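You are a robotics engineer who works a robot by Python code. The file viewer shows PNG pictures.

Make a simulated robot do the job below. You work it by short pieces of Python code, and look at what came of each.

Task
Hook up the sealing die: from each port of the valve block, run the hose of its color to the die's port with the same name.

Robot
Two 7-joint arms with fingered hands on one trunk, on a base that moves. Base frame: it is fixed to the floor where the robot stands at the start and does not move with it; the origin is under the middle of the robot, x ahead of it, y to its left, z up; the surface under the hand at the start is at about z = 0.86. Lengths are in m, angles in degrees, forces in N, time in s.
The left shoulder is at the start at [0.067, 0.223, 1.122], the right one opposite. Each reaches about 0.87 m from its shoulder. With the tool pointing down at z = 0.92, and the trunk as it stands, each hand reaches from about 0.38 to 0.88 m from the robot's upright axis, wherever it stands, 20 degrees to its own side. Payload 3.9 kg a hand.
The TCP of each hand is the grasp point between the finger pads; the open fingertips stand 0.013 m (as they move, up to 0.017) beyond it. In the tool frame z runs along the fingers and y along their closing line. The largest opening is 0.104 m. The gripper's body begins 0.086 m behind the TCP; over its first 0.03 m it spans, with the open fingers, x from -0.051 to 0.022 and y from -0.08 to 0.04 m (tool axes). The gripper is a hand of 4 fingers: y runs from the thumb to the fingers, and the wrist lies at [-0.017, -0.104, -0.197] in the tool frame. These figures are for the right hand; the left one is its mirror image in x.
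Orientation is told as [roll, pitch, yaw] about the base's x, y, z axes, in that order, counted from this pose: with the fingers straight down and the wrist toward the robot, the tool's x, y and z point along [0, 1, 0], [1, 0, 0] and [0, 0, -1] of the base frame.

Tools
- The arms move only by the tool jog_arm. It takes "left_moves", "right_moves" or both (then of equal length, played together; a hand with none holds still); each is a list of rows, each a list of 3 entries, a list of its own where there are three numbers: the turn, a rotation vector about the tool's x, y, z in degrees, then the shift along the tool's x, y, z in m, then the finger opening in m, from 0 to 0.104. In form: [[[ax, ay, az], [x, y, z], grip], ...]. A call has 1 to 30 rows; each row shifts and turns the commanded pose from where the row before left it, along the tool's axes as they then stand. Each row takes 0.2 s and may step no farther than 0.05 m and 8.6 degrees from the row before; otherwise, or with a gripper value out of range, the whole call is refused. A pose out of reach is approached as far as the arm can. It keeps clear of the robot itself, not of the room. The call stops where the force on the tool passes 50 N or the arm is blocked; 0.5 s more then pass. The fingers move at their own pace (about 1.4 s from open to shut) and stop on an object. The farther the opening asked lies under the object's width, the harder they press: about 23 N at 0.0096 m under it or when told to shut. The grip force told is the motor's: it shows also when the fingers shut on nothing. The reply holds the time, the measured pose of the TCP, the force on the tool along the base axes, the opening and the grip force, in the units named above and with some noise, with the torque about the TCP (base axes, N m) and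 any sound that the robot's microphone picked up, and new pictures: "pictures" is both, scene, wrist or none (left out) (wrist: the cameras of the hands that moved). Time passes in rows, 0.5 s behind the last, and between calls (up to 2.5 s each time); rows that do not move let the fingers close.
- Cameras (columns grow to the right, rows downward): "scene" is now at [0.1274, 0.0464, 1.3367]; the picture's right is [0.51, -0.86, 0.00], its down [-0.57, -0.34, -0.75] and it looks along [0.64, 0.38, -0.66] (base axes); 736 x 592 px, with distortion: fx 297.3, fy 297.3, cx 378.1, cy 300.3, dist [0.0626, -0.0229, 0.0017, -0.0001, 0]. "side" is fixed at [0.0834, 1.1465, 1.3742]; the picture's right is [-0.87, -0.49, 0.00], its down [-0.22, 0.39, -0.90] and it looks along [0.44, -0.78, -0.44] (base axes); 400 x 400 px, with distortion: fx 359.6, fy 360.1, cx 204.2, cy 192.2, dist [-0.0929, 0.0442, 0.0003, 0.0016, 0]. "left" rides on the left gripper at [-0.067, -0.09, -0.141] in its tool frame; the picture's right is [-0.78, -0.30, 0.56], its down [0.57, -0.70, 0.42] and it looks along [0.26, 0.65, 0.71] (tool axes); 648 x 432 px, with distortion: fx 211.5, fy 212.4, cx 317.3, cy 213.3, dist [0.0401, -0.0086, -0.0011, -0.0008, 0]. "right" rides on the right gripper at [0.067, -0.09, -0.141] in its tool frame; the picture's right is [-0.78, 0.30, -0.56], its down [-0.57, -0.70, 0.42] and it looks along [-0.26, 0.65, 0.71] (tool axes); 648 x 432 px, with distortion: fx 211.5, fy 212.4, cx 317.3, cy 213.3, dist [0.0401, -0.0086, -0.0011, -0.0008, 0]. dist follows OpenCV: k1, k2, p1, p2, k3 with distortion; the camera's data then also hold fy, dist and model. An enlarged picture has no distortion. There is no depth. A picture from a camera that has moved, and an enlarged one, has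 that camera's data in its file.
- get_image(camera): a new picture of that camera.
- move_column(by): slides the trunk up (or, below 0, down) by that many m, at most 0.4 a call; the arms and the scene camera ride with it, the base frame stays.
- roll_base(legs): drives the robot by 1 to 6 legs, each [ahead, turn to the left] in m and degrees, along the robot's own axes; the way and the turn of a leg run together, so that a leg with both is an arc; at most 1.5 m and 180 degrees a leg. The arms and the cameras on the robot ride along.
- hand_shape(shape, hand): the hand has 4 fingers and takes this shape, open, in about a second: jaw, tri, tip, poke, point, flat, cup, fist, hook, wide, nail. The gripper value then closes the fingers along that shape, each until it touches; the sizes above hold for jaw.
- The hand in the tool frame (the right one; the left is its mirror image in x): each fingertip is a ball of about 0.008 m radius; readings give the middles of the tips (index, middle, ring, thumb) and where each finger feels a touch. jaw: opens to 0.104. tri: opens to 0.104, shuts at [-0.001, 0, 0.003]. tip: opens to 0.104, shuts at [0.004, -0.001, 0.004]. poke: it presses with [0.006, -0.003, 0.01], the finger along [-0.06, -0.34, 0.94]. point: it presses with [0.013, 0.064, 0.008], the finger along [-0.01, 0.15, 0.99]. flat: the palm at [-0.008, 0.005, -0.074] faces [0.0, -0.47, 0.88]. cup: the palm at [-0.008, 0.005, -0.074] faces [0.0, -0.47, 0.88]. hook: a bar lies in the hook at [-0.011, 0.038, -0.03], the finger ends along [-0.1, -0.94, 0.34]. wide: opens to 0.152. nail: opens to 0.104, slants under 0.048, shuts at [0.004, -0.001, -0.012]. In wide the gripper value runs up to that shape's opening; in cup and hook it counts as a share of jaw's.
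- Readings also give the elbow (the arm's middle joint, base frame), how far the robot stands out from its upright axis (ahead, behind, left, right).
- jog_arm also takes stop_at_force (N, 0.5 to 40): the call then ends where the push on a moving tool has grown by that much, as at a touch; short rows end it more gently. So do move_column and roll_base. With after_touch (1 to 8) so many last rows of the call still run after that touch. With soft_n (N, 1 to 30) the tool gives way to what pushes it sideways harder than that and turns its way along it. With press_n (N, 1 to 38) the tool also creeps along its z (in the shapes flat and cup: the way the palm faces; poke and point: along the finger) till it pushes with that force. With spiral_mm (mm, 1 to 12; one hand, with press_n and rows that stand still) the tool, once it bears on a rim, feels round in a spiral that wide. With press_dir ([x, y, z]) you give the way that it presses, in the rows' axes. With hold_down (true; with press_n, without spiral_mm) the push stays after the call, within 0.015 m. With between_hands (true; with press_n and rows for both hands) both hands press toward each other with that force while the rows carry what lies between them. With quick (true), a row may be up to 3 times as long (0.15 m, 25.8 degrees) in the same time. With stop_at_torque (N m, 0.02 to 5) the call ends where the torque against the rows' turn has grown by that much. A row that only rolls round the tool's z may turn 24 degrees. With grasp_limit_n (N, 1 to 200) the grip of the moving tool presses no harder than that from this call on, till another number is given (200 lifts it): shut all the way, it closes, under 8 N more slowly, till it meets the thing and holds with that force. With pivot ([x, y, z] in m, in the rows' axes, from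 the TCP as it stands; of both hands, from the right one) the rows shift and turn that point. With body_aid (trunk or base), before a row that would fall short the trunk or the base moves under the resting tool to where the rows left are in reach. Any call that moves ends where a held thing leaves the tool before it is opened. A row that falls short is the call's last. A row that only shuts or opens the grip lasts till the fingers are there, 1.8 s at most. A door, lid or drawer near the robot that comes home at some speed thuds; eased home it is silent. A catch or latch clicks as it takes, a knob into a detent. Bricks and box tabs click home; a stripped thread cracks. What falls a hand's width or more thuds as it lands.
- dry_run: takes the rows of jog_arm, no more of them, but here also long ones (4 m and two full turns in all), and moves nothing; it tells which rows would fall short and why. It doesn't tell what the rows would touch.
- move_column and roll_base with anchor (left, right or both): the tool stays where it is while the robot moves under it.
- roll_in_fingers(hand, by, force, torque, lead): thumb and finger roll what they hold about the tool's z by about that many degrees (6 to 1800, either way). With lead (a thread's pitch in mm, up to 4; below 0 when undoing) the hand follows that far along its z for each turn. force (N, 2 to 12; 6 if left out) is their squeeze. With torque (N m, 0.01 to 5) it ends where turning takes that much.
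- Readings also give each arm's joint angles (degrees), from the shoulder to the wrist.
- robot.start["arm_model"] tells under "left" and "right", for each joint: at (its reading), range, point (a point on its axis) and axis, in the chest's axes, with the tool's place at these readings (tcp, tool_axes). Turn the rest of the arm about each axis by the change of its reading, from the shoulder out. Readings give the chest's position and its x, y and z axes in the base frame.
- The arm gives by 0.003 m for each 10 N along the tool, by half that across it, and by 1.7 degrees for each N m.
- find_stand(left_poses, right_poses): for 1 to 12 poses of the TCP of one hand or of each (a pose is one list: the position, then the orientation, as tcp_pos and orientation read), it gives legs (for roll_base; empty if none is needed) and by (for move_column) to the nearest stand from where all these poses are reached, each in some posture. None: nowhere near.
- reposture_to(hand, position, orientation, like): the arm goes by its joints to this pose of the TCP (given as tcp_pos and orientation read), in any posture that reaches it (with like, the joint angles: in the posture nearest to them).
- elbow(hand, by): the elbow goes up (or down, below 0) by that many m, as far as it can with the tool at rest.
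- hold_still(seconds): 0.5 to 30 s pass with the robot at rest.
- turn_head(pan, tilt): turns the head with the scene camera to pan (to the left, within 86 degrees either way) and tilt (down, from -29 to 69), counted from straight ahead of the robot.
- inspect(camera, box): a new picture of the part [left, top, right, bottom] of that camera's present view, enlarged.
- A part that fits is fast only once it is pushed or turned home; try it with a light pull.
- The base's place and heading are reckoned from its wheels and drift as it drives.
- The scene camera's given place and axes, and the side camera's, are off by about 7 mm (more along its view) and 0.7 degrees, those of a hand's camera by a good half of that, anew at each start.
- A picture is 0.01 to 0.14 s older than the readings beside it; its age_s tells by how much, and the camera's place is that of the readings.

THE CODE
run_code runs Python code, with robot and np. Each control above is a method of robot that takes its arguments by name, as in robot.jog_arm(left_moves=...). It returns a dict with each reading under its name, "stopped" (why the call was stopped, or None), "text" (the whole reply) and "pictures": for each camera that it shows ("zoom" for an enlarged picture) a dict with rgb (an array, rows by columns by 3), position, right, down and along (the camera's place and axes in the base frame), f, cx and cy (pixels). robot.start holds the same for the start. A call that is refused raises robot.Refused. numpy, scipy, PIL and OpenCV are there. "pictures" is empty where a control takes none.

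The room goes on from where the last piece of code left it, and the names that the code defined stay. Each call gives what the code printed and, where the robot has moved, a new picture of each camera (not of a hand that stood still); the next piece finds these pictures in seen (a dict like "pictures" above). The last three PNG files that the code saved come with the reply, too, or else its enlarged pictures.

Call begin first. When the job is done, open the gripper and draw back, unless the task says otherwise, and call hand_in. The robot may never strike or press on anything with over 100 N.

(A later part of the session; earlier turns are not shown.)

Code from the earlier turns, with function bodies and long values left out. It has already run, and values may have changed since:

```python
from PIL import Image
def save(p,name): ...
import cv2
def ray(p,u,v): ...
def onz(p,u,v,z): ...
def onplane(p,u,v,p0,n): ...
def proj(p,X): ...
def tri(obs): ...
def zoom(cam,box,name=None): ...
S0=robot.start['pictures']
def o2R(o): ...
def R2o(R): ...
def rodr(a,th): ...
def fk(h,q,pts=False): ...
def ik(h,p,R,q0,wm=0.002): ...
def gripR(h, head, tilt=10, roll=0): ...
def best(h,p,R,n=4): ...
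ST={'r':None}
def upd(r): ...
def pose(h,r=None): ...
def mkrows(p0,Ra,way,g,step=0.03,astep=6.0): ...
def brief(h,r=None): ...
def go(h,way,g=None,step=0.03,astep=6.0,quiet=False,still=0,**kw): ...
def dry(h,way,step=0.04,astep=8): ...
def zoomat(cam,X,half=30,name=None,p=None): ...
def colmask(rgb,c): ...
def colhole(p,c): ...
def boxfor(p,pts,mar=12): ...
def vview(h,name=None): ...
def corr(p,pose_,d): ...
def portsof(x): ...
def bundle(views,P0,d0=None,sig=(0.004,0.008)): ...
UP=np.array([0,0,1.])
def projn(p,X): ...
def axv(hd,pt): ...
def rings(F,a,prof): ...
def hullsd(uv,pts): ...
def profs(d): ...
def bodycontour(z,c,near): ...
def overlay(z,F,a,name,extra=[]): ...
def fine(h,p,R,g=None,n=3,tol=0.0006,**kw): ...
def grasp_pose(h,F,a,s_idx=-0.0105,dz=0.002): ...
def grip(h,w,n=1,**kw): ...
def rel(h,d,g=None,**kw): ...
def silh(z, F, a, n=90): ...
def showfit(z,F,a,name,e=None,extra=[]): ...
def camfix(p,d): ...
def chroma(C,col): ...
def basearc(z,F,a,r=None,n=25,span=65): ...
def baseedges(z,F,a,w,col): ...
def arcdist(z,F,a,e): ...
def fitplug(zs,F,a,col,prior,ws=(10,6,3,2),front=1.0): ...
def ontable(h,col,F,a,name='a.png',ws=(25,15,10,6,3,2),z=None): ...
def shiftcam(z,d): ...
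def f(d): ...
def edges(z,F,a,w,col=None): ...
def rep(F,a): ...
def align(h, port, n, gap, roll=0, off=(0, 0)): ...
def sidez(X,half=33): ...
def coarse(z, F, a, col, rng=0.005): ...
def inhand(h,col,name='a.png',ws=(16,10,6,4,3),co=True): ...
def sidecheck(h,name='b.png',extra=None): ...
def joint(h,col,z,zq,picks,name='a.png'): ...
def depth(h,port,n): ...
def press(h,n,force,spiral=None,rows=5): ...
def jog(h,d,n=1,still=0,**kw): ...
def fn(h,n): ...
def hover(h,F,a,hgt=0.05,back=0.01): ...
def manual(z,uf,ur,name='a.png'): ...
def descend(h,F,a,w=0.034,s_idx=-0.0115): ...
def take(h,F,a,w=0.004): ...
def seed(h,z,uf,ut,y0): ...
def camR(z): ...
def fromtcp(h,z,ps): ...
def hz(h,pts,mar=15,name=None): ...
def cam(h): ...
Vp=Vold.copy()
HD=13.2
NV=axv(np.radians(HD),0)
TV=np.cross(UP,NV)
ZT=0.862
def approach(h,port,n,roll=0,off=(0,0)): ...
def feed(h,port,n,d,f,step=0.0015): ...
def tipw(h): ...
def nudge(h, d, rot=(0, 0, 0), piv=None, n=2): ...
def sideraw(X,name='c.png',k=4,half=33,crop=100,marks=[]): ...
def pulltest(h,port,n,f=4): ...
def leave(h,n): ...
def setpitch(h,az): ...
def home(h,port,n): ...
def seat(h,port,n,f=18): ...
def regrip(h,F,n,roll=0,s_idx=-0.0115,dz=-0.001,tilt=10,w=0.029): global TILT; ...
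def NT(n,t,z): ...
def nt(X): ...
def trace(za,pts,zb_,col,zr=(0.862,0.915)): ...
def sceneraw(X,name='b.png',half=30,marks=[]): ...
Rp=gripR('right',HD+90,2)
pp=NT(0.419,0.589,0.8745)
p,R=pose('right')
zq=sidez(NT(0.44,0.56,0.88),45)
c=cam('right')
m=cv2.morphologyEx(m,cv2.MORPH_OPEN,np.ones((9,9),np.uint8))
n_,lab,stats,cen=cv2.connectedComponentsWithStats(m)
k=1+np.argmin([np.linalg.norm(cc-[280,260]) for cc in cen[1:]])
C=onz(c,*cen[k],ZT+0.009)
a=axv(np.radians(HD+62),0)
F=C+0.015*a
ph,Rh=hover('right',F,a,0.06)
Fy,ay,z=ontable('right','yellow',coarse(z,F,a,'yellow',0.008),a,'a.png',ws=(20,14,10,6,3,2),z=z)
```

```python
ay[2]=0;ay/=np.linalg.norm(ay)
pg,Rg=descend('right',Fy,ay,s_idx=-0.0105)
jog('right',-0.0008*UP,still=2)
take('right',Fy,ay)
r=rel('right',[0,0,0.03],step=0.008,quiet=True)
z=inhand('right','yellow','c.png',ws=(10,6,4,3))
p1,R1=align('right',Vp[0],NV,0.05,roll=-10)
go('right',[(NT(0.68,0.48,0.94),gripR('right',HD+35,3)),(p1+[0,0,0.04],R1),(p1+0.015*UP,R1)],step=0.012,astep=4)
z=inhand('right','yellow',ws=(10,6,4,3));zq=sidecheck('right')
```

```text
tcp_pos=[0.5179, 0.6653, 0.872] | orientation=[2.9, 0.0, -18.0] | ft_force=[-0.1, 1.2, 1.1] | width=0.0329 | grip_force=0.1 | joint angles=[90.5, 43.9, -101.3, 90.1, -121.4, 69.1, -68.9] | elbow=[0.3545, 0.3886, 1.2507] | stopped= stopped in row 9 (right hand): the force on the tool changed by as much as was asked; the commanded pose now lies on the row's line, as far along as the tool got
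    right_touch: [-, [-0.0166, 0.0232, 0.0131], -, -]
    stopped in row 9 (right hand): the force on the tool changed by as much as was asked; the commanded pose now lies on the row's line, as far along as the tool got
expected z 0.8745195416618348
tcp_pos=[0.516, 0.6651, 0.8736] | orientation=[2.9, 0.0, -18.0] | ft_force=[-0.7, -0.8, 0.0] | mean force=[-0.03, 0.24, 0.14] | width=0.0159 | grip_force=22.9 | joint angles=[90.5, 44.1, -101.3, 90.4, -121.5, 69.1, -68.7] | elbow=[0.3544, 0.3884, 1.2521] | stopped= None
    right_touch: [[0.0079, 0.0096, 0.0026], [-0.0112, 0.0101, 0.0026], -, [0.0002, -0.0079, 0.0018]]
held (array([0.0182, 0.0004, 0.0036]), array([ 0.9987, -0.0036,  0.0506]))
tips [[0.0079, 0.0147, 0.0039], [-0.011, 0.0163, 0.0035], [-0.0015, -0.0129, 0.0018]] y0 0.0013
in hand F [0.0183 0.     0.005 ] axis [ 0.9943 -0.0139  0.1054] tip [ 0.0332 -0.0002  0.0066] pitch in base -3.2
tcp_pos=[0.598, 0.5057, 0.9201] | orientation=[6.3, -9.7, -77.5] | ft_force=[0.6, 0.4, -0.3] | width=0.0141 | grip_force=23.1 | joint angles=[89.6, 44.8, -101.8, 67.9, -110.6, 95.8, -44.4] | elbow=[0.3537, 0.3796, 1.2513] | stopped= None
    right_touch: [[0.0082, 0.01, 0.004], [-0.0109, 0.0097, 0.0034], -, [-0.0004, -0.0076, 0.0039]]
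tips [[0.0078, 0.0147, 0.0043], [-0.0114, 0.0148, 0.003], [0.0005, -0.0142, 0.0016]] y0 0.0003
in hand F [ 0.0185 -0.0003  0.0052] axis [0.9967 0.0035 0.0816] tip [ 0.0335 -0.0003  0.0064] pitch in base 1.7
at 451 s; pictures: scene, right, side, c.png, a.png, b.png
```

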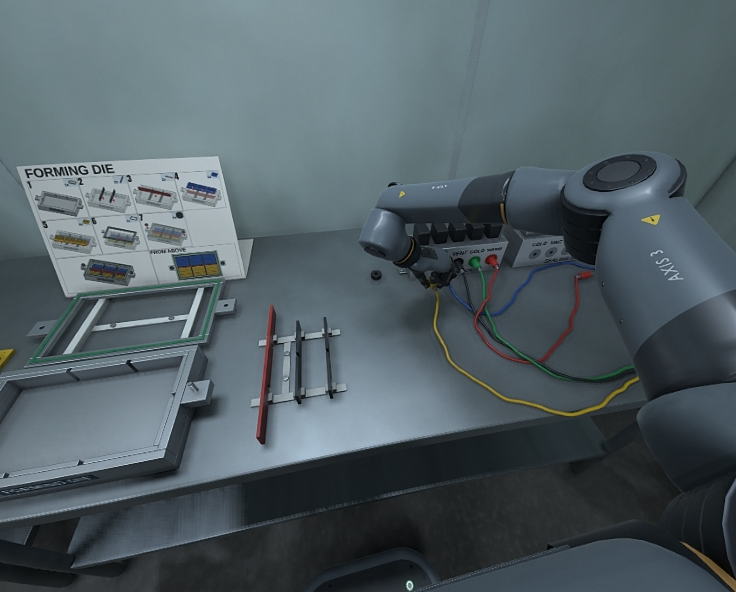

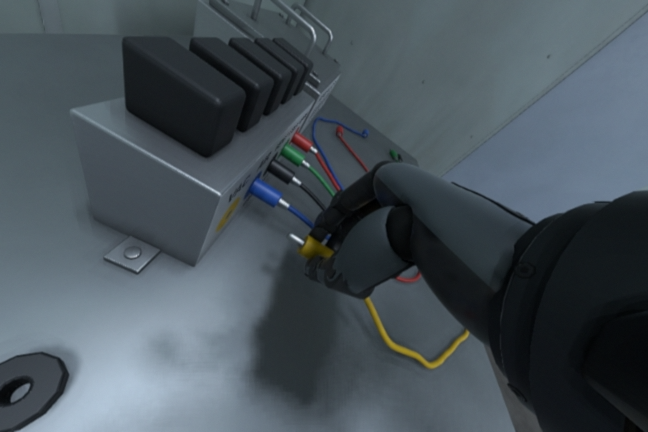

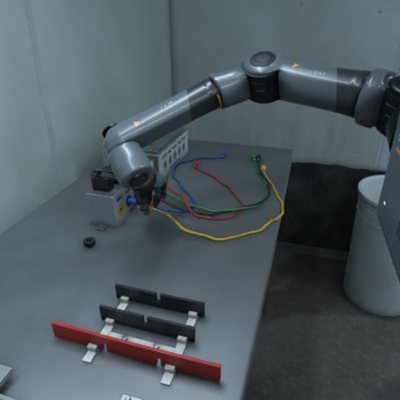

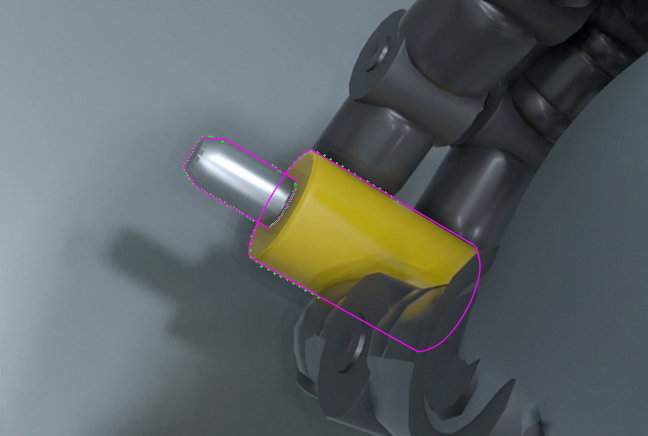

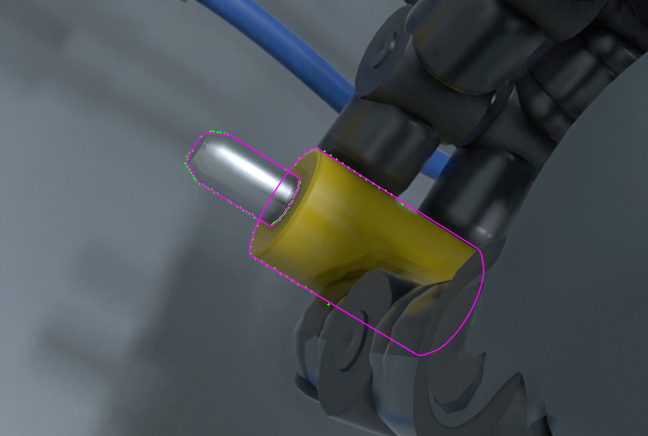

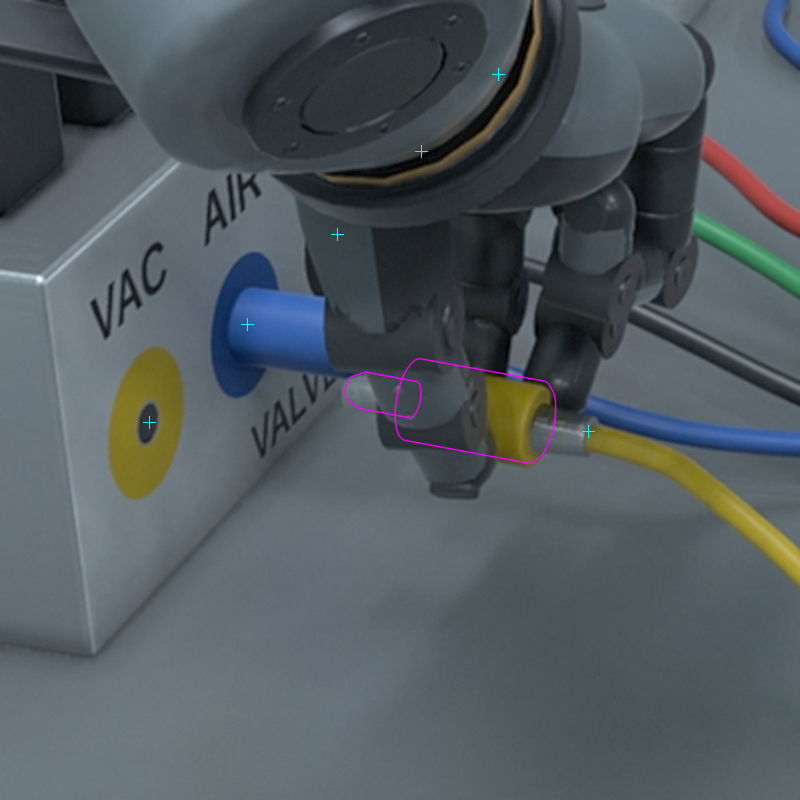

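```python
p1,R1=approach('right',Vp[0],NV,roll=-10,off=(-0.0003,0.001));brief('right')
mk=[Vp[0]-NV*s for s in(0,0.005,0.01,0.02,0.05,0.06)]
zq=sideraw(Vp[0]-0.025*NV,marks=mk);zs=sceneraw(Vp[0]-0.025*NV-0.01*TV,marks=mk+[Vp[1]-0.041*NV,Vp[1]])
```

```text
depth -5.8 mm, side -2.1, up 0.3 | force n,t,z [-0.1  0.9 -0.4]
tcp_pos=[0.6426, 0.5127, 0.9055] | orientation=[4.3, -10.3, -76.6] | ft_force=[-0.3, 0.9, -0.4] | width=0.014 | grip_force=22.8 | joint angles=[86.8, 35.4, -101.3, 48.6, -111.2, 92.7, -54.8] | elbow=[0.3567, 0.4215, 1.2183] | stopped= None
    right_touch: [[0.0086, 0.0106, 0.0044], [-0.0112, 0.0102, 0.0029], -, [-0.0001, -0.0084, 0.0033]]
at 456 s; pictures: scene, right, side, c.png, b.png
```

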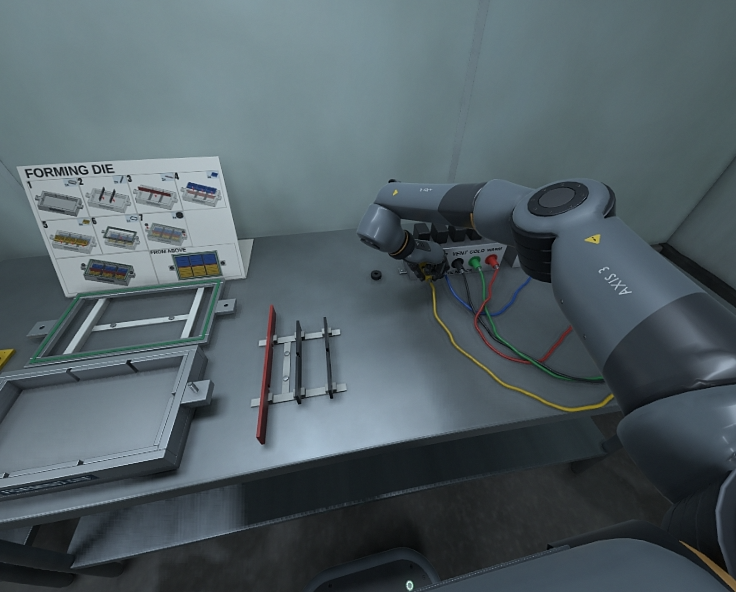

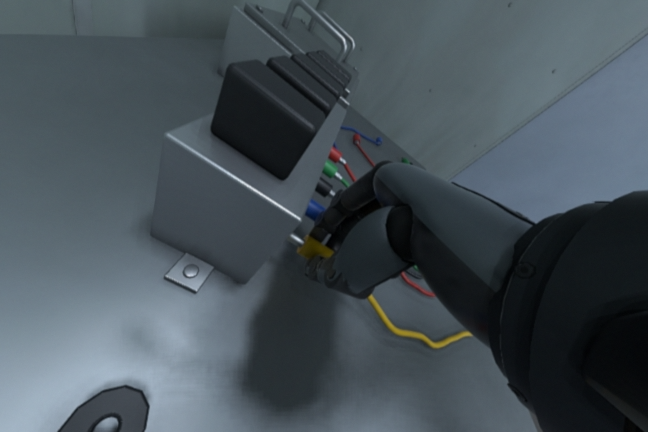

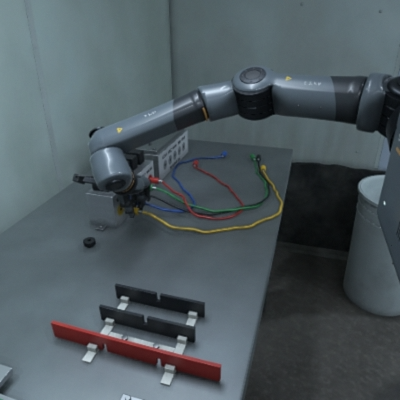

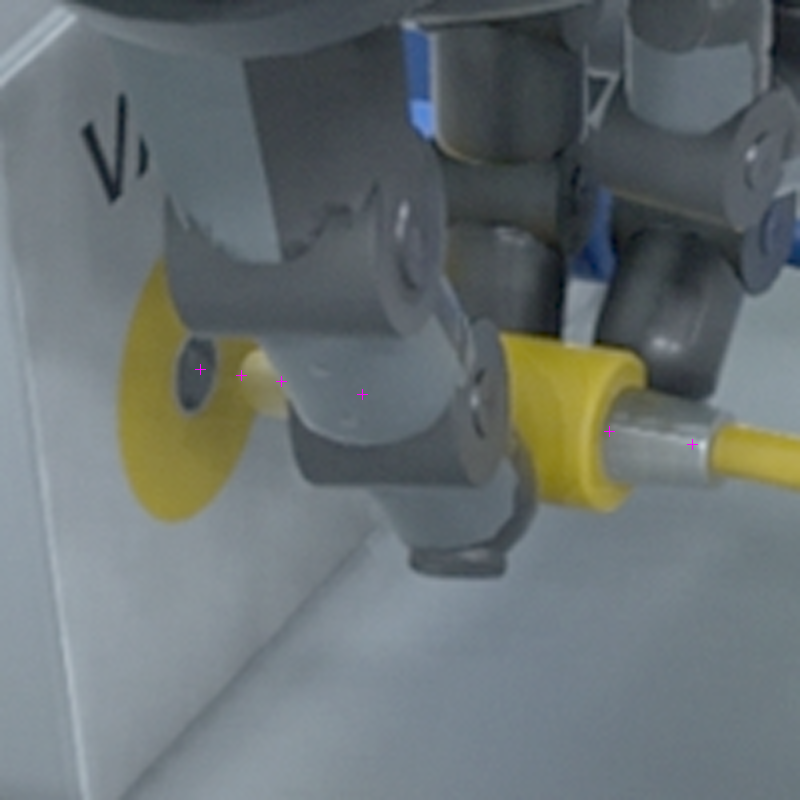

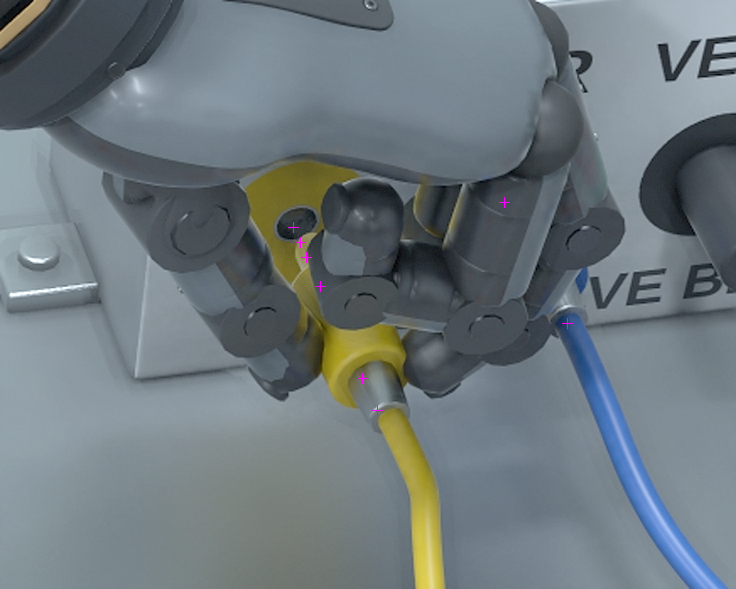

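```python
nudge('right',0.0015*TV+0.0004*UP)
d=feed('right',Vp[0],NV,0.015,5)
if d>0.0045: print('snap:',home('right',Vp[0],NV))
zq=sideraw(Vp[0]-0.025*NV,marks=[Vp[0]-NV*s for s in(0,0.041)]);zs=sceneraw(Vp[0]-0.025*NV-0.01*TV,marks=[Vp[0],Vp[0]-0.041*NV,Vp[1]-0.041*NV,Vp[1]])
```

```text
tcp_pos=[0.6553, 0.5168, 0.9063] | orientation=[4.3, -10.3, -76.6] | ft_force=[-0.4, 0.2, -0.9] | width=0.0141 | grip_force=22.5 | joint angles=[86.4, 32.4, -100.9, 42.5, -111.4, 91.8, -57.8] | elbow=[0.3556, 0.438, 1.2161] | stopped= stopped in row 10 (right hand): the force on the tool changed by as much as was asked; the commanded pose now lies on the row's line, as far along as the tool got
    right_touch: [[0.0074, 0.0098, 0.004], [-0.0107, 0.0098, 0.003], -, [0.0, -0.0081, 0.0035]]
    stopped in row 10 (right hand): the force on the tool changed by as much as was asked; the commanded pose now lies on the row's line, as far along as the tool got
depth 7.5 mm, side -1.0, up 1.1 | force n,t,z [-0.3  0.3 -0.9]
depth 7.5 mm, side -1.0, up 1.1 | force n,t,z [-0.3  0.3 -0.9]
tcp_pos=[0.6601, 0.5183, 0.9071] | orientation=[4.2, -10.4, -76.6] | ft_force=[-11.1, -3.7, -0.4] | width=0.014 | grip_force=23.0 | joint angles=[86.0, 30.5, -100.7, 38.8, -111.6, 91.3, -59.6] | elbow=[0.3527, 0.4435, 1.2085] | stopped= None
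    right_touch: [[0.0081, 0.0092, 0.004], [-0.0105, 0.0105, 0.0036], -, [-0.001, -0.0076, 0.0031]]
depth 12.5 mm, side -0.6, up 1.8 | force n,t,z [-11.7  -1.1  -0.4]
tcp_pos=[0.6626, 0.519, 0.9068] | orientation=[4.5, -10.4, -76.8] | ft_force=[-15.1, -5.6, -1.4] | width=0.014 | grip_force=22.3 | joint angles=[85.7, 28.8, -100.5, 35.7, -111.6, 91.0, -60.7] | elbow=[0.3512, 0.4513, 1.2075] | stopped= None
    right_touch: [[0.0084, 0.0085, 0.0046], [-0.0109, 0.0089, 0.0025], -, [-0.0012, -0.0081, 0.0024]]
    heard: snap
depth 15.1 mm, side -0.6, up 1.7 | force n,t,z [-16.   -2.   -1.4]
snap: True
at 463 s; pictures: scene, right, side, c.png, b.png
```

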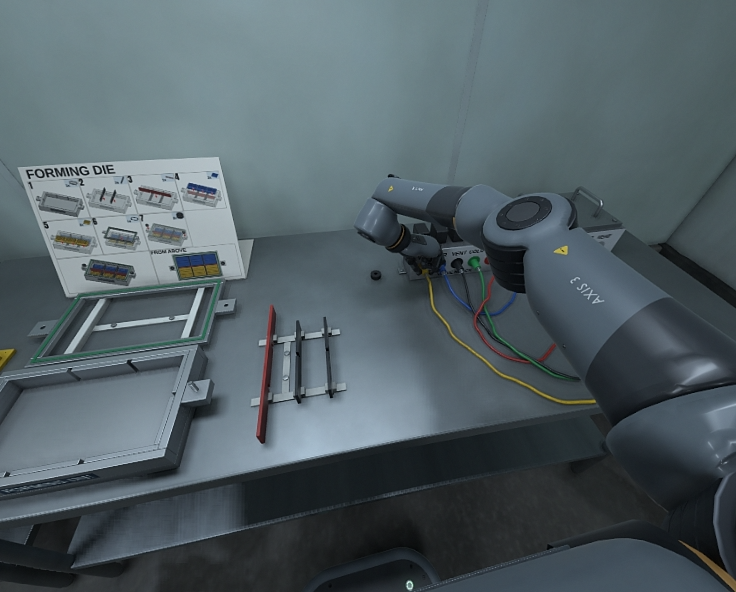

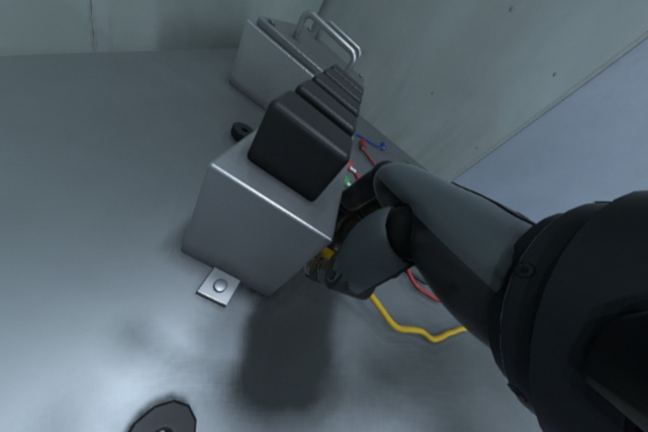

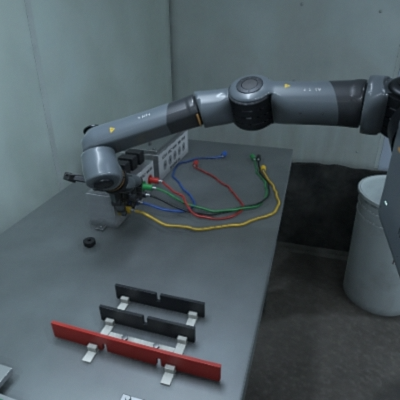

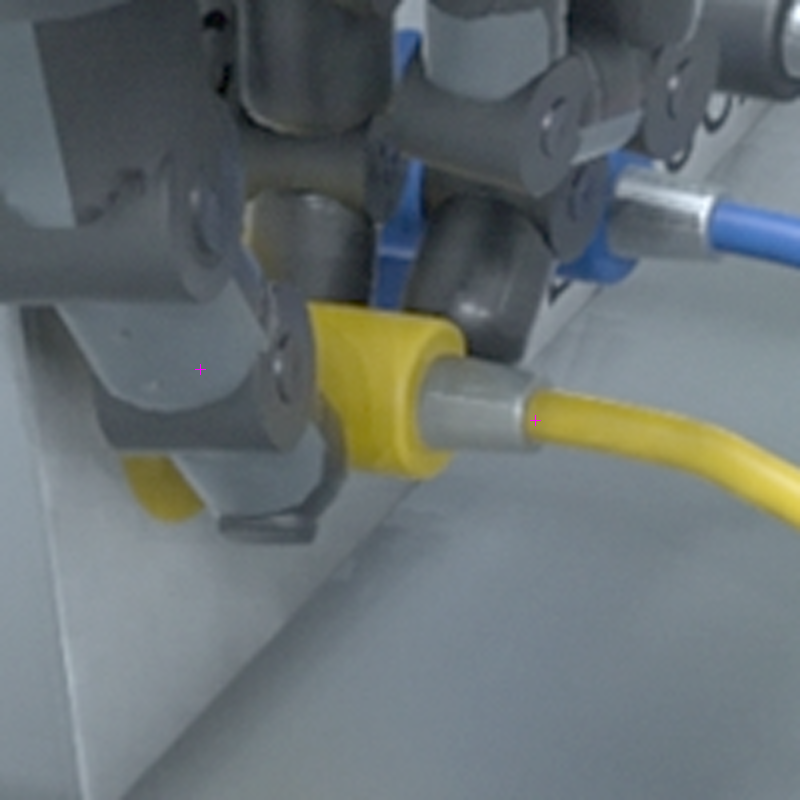

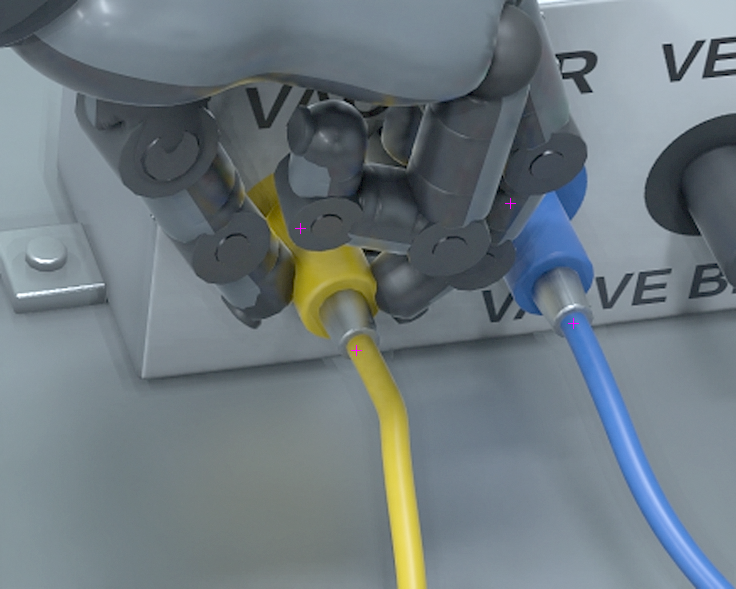

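```python
if pulltest('right',Vp[0],NV):
    leave('right',NV)
    go('right',[(NT(0.64,0.30,1.0),gripR('right',HD+40,15))],quiet=True)
    z=hz('right',list(Vp)+list(Vp-0.05*NV),12,'a.png')
    go('right',[(NT(0.55,0.28,1.12),gripR('right',HD+70,0))],quiet=True)
    upd(robot.elbow(hand='right',by=-0.15));brief('right')
```

```text
depth 15.1 mm, side -0.8, up 1.7 | force n,t,z [ 4.4 -1.   0.7]
holds
tcp_pos=[0.4735, 0.395, 1.1189] | orientation=[-0.2, 0.4, -6.9] | ft_force=[0.6, -0.2, -0.7] | width=0.0293 | grip_force=0.1 | joint angles=[149.0, 115.4, -135.8, 119.5, -102.4, 73.5, -128.4] | elbow=[0.1347, 0.1415, 1.2984] | stopped= None
    right hand out of reach, approached as far as the arm can: row 1
at 481 s; pictures: scene, right, side, a.png
```

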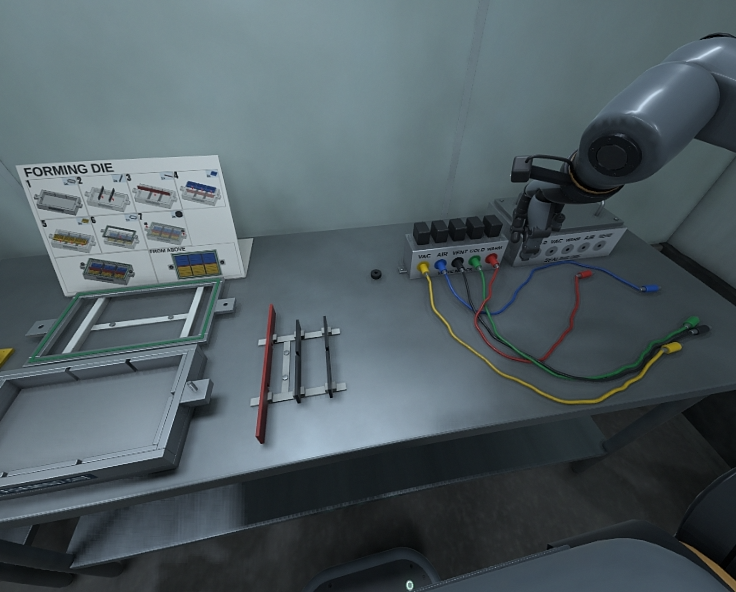

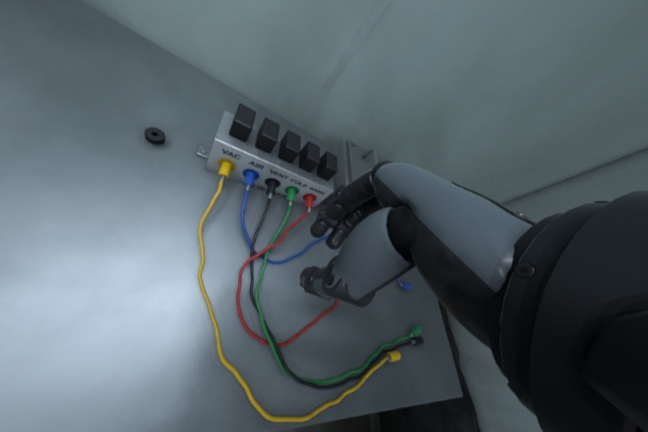

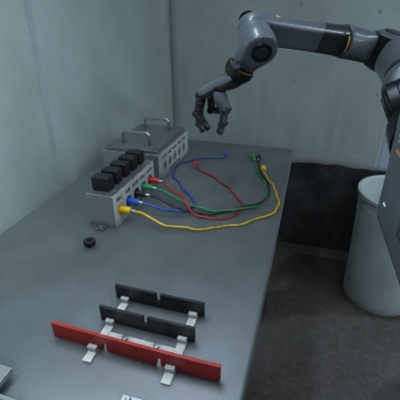

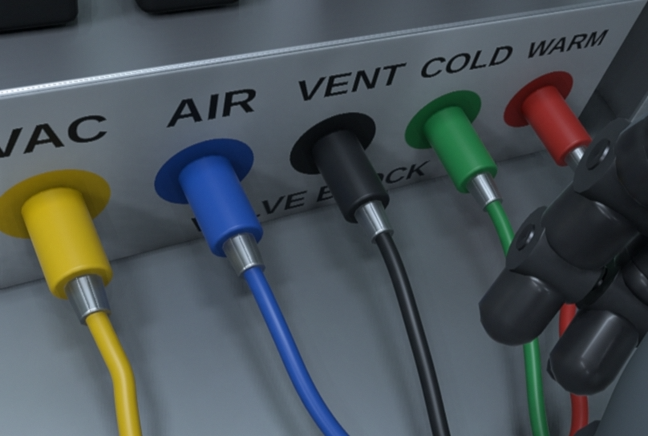

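```python
import itertools
qr=np.array([66,70,-65,105,-125,75,-95.]);pr,Rr=fk('right',qr)
bst=[]
for sg in itertools.product([1,-1],repeat=4):
    q=qr*np.array([1,1,sg[0],1,sg[1],sg[2],sg[3]]);pl,Rl=fk('left',q);bst.append((np.linalg.norm(pl*[1,-1,1]-pr),sg))
print(sorted(bst)[:2]);sg=sorted(bst)[0][1];MIR=np.array([1,1,sg[0],1,sg[1],sg[2],sg[3]])
def robotframe():
    x,y,h=ST['r']['robot x, y, heading'];return np.array([x,y,0]),h
def RB(x,y,z):
    o,h=robotframe();return o+rodr(UP,np.radians(h))@np.array([x,y,z])
o,hh=robotframe();print(o,hh,ST['r']['chest position'])
for h,y in(('right',-0.25),('left',0.27)):
    q,e,m=ik(h,np.array([0.5,y,1.14-1.2]),o2R([0,0,0]),qr*(MIR if h=='left' else 1));print(h,q.round(),e,m,fk(h,q,True)[2][3])
```

```text
[(np.float64(0.00014712307043823067), (1, 1, 1, 1)), (np.float64(0.07694198676348321), (1, 1, 1, -1))]
[-0.0818  0.6004  0.    ] 14.8 [-0.0776, 0.6016, 1.2011]
right [  71.  102.  -52.  118.  -90.   69. -141.] 6.530754640149794e-06 26.420191029847643 [ 0.1402 -0.4919  0.1001]
left [  55.  104.  -36.  116.  -88.   68. -145.] 7.707710965750568e-06 27.259542543989966 [0.127  0.495  0.0948]
at 481 s; pictures: none, as the robot has not moved
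```

```python
upd(robot.move_column(by=0.12))
ql=[71,102,-52,118,-90,69,-141]
r=upd(robot.reposture_to(hand='right',position=RB(0.5,-0.25,1.26).tolist(),orientation=[0,0,hh],like=ql));brief('right')
r=upd(robot.reposture_to(hand='left',position=RB(0.5,0.25,1.26).tolist(),orientation=[0,0,hh],like=ql));brief('left')
print(r['stands out'],nt(robotframe()[0]))
```

```text
tcp_pos=[0.4661, 0.4862, 1.2604] | orientation=[-0.1, 0.3, 14.6] | ft_force=[-0.3, 0.1, -0.2] | width=0.0293 | grip_force=0.0 | joint angles=[71.4, 103.1, -52.2, 118.5, -90.2, 68.3, -140.3] | elbow=[0.1818, 0.1619, 1.4274] | stopped= None
tcp_pos=[0.3371, 0.9697, 1.2599] | orientation=[0.3, 0.1, 14.9] | ft_force=[0.5, -0.3, -0.3] | width=0.0453 | grip_force=0.1 | joint angles=[64.7, 102.5, -45.0, 118.3, -90.6, 69.0, -140.6] | elbow=[-0.0726, 1.1155, 1.4179] | stopped= None
[0.563, 0.235, 0.568, 0.568] [0.0575 0.6032 0.    ]
at 491 s; pictures: scene, right, left, side
```

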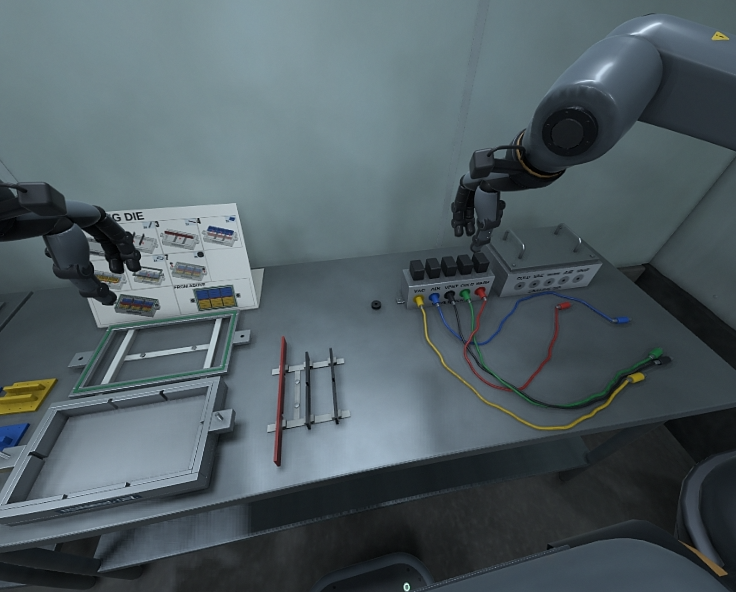

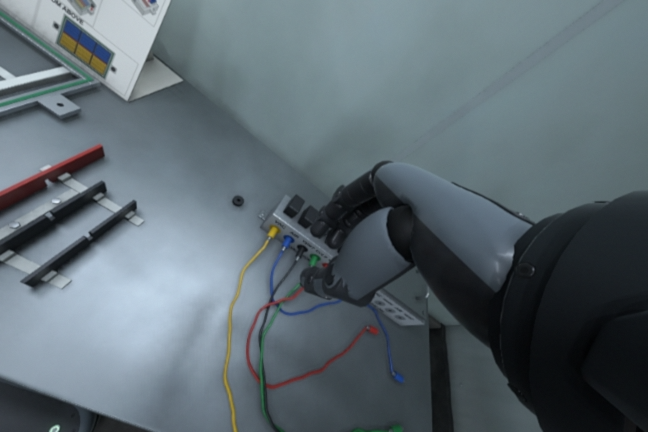

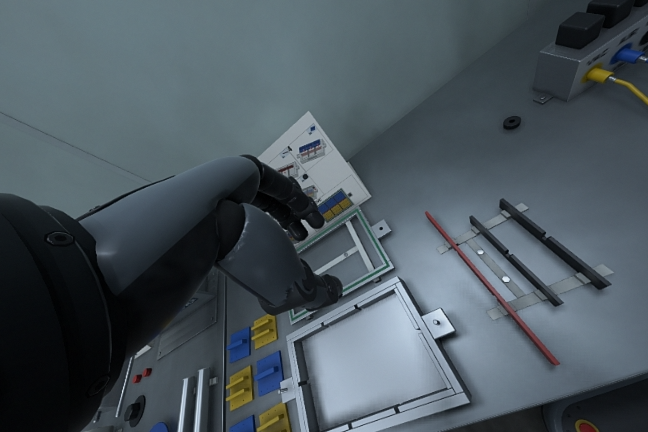

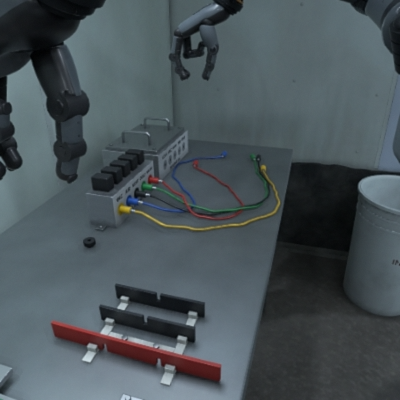

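```python
r=upd(robot.roll_base(legs=[[0,88.4]]));print(r['robot x, y, heading'],r['stopped'])
r=upd(robot.roll_base(legs=[[-0.83,0]]));print(r['robot x, y, heading'],r['stopped'],nt(robotframe()[0]))
r=upd(robot.turn_head(pan=-86,tilt=45));h1=r['pictures']['scene']
```

```text
[-0.0767, 0.6003, 101.5] None
[0.0827, -0.1521, 101.6] stopped in leg 1: the robot was blocked (base on something outside, behind, 0.25 m up); the commanded pose is now the measured one [ 0.0458 -0.167   0.    ]
at 508 s; pictures: scene, right, left, side
```

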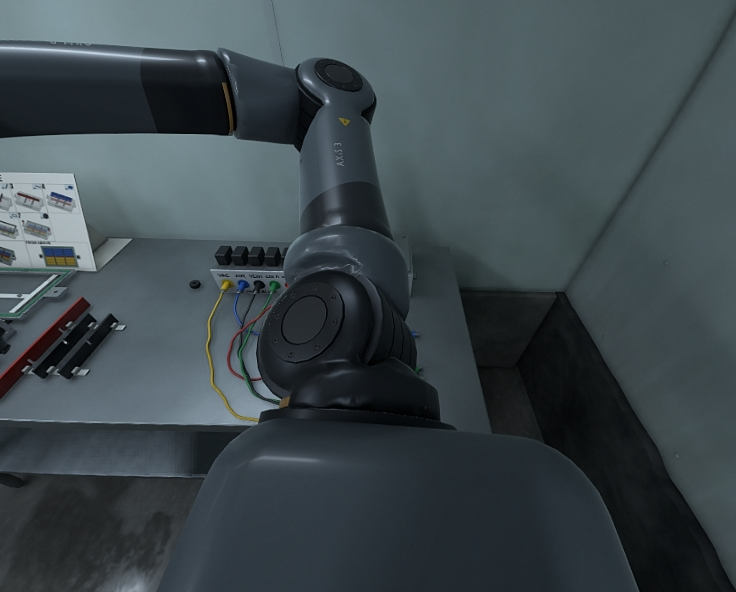

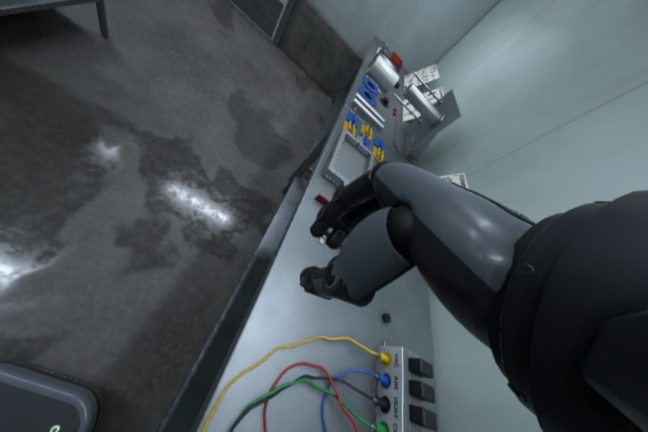

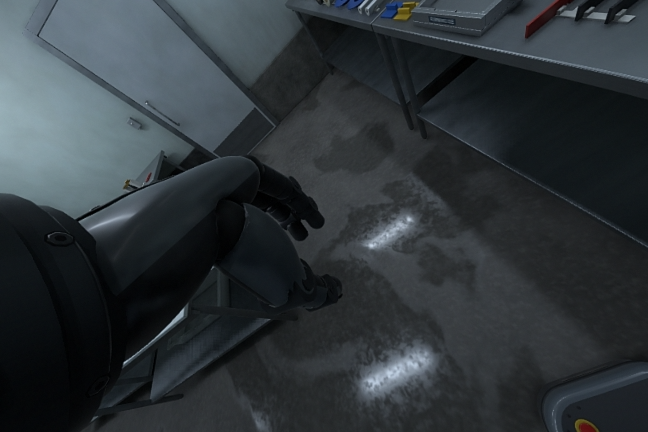

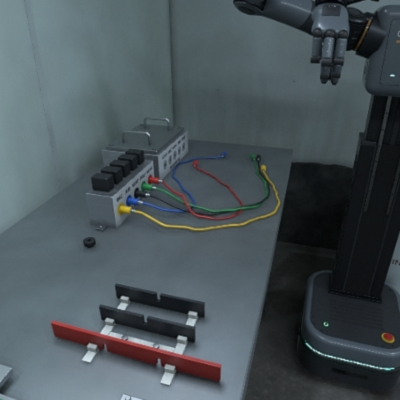

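```python
r=upd(robot.roll_base(legs=[[0.25,0]]));print(r['robot x, y, heading'],r['stopped'],nt(robotframe()[0]))
s0=S0['side']
for uv in [(344,285),(350,298),(365,311),(385,317),(399,316)]: print(uv,nt(onz(s0,*uv,0.0)))
r=upd(robot.roll_base(legs=[[0,-88.4]]));print(r['robot x, y, heading'],r['stopped'],nt(robotframe()[0]))
s1=robot.get_image(camera='side')['pictures']['side']
Image.fromarray(cv2.resize(np.hstack([s0['rgb'][140:400,270:],s1['rgb'][140:400,270:]]),None,fx=3,fy=3)).save('a.png')
r=upd(robot.turn_head(pan=-86,tilt=60))
```

```text
[0.0345, 0.0957, 100.7] None [0.0554 0.0853 0.    ]
(344, 285) [ 0.0174 -0.6408  0.    ]
(350, 298) [-0.0095 -0.5378  0.    ]
(365, 311) [-0.0804 -0.4558  0.    ]
(385, 317) [-0.1773 -0.4375  0.    ]
(399, 316) [-0.2496 -0.4636  0.    ]
[0.0346, 0.0935, 11.2] None [0.055  0.0831 0.    ]
at 515 s; pictures: scene, right, left, side, a.png
```

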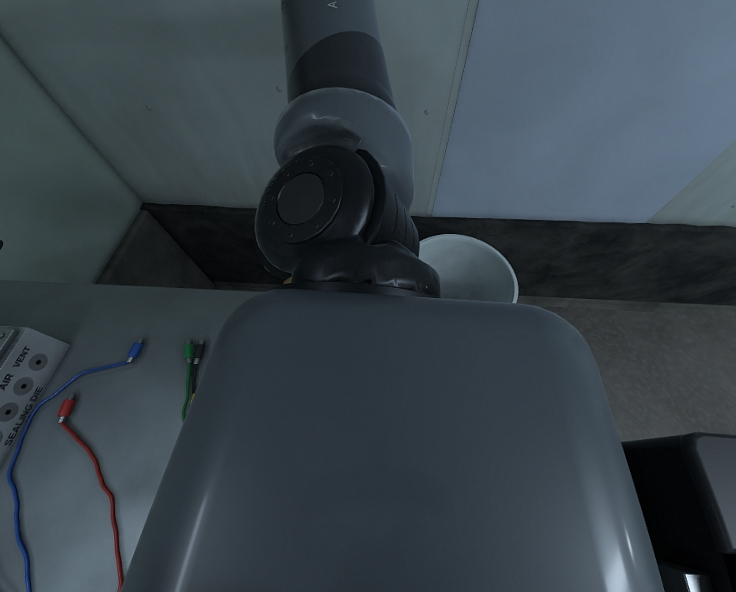

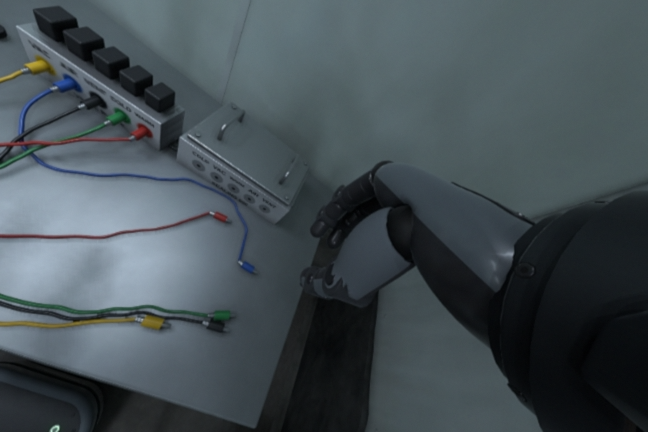

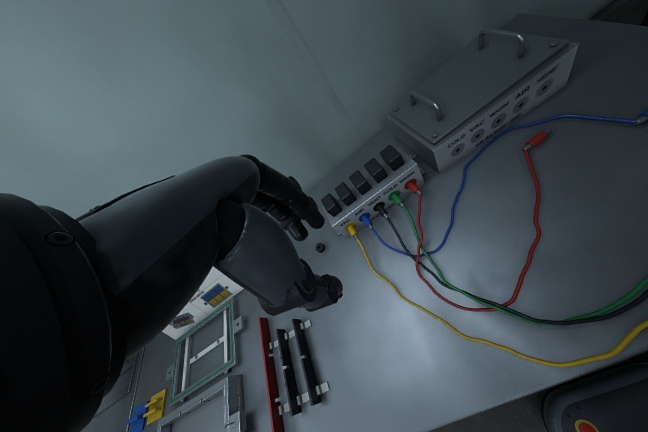

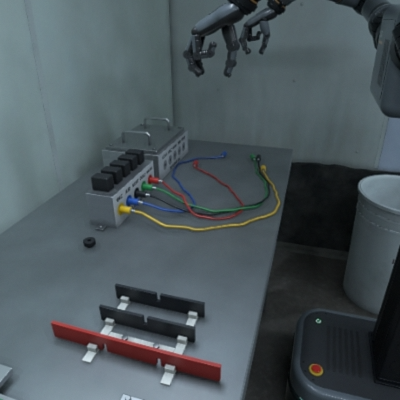

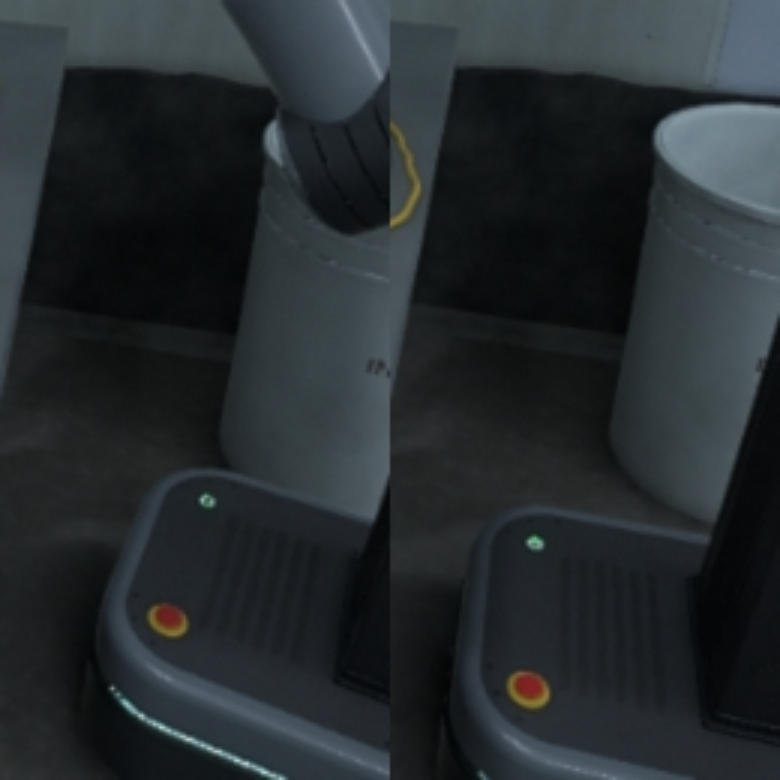

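```python
r=upd(robot.turn_head(pan=-10,tilt=48));sc=r['pictures']['scene']
def relst(st,n,t,z,head):
    sn,stt,sh,cz=st;c,s=np.cos(np.radians(sh)),np.sin(np.radians(sh));dn,dt=n-sn,t-stt
    return np.array([c*dn+s*dt,-s*dn+c*dt,z-cz]),head-sh
def evalst(st):
    q=np.array([81,39,-100,45,-109,76,-56.]);res=[]
    for t in (0.033,-0.159):
        p,hd=relst(st,0.77,t,0.905,0);q,e,m=ik('left',p,gripR('left',hd,4),q);res.append((round(float(e),3),round(m),round(q[3])))
    qv=q.copy()
    for (n,t,h) in [(0.66,-0.2,-100),(0.49,-0.19,-90),(0.475,-0.085,-90)]:
        q=qv.copy()
        for s in (0.5,1):
            p,hd=relst(st,0.77*(1-s)+n*s,-0.159*(1-s)+t*s,0.875,h*s);q,e,m=ik('left',p,gripR('left',hd,3),q)
        res.append((round(float(e),3),round(m),round(q[3])))
    print(st,res,qv.round())
for st in [(0.10,-0.12,0,1.2),(0.12,-0.15,0,1.2),(0.10,-0.10,-20,1.2),(0.08,-0.10,-35,1.2),(0.10,-0.15,-20,1.2),(0.10,-0.15,-20,1.12),(0.10,-0.05,-35,1.2)]: evalst(st)
```

```text
(0.1, -0.12, 0, 1.2) [(0.0, 25, 45), (0.027, 0, 8), (0.0, 43, 86), (0.0, 30, 114), (0.0, 12, 132)] [  87.  -10.  -36.    8. -164.   98.  -59.]
(0.12, -0.15, 0, 1.2) [(0.0, 27, 56), (0.001, 7, 9), (0.0, 39, 94), (0.0, 23, 121), (0.0, 6, 138)] [  87.   -8.  -47.    9. -153.  100.  -59.]
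(0.1, -0.1, -20, 1.2) [(0.0, 25, 72), (0.0, 18, 39), (0.0, 35, 104), (0.0, 19, 125), (0.0, 1, 143)] [  91.   25. -107.   39.  -88.   97.  -40.]
(0.08, -0.1, -35, 1.2) [(0.0, 24, 81), (0.0, 20, 57), (0.0, 30, 114), (0.0, 9, 135), (0.02, 0, 144)] [  88.   52. -109.   57.  -88.   95.  -34.]
(0.1, -0.15, -20, 1.2) [(0.0, 26, 76), (0.0, 21, 51), (0.0, 32, 110), (0.0, 11, 133), (0.011, 0, 144)] [  92.   35. -109.   51.  -88.   94.  -38.]
(0.1, -0.15, -20, 1.12) [(0.0, 20, 79), (0.0, 16, 56), (0.0, 30, 114), (0.0, 5, 139), (0.039, 0, 144)] [ 101.   40. -113.   56.  -83.   99.  -40.]
(0.1, -0.05, -35, 1.2) [(0.0, 22, 83), (0.0, 18, 53), (0.0, 32, 110), (0.0, 17, 127), (0.0, 0, 144)] [  90.   44. -110.   53.  -85.   97.  -31.]
at 517 s; pictures: scene, side
```

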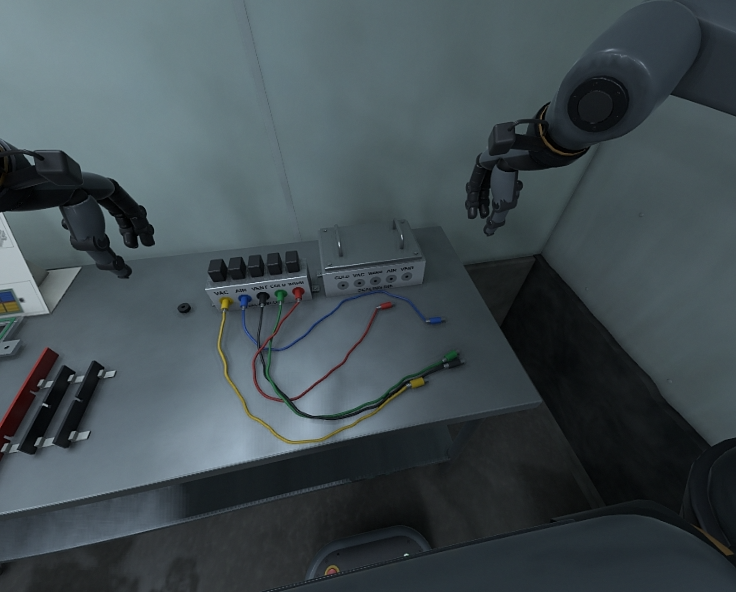

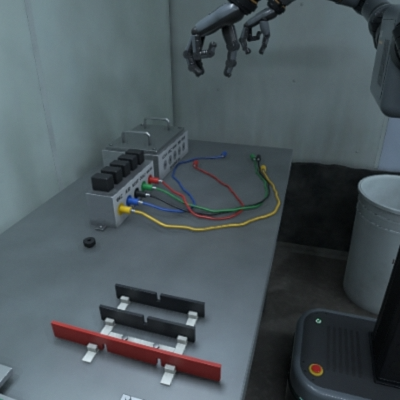

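```python
for st in [(0.07,-0.07,-30,1.25),(0.07,-0.07,-30,1.21)]: evalst(st)
r=upd(robot.roll_base(legs=[[0,-82]]));print(r['robot x, y, heading'],r['stopped'],nt(robotframe()[0]))
r=upd(robot.roll_base(legs=[[0.15,0]]));print(r['robot x, y, heading'],r['stopped'],nt(robotframe()[0]))
r=upd(robot.roll_base(legs=[[0,HD-30-robotframe()[1]]]));print(r['robot x, y, heading'],r['stopped'],nt(robotframe()[0]))
r=upd(robot.move_column(by=1.24-r['chest position'][2]))
r=upd(robot.turn_head(pan=25,tilt=45))
```

```text
(0.07, -0.07, -30, 1.25) [(0.0, 28, 67), (0.0, 20, 30), (0.0, 29, 99), (0.0, 24, 120), (0.0, 7, 137)] [  81.   29. -103.   30.  -93.   95.  -42.]
(0.07, -0.07, -30, 1.21) [(0.0, 25, 71), (0.0, 18, 37), (0.0, 33, 103), (0.0, 20, 124), (0.0, 2, 142)] [  86.   34. -106.   37.  -89.   97.  -41.]
[0.0354, 0.0967, -72.9] None [0.0565 0.0861 0.    ]
[0.0784, -0.0458, -73.2] None [ 0.0659 -0.0625  0.    ]
[0.0739, -0.047, -16.8] None [ 0.0612 -0.0626  0.    ]
at 529 s; pictures: scene, right, left, side
```

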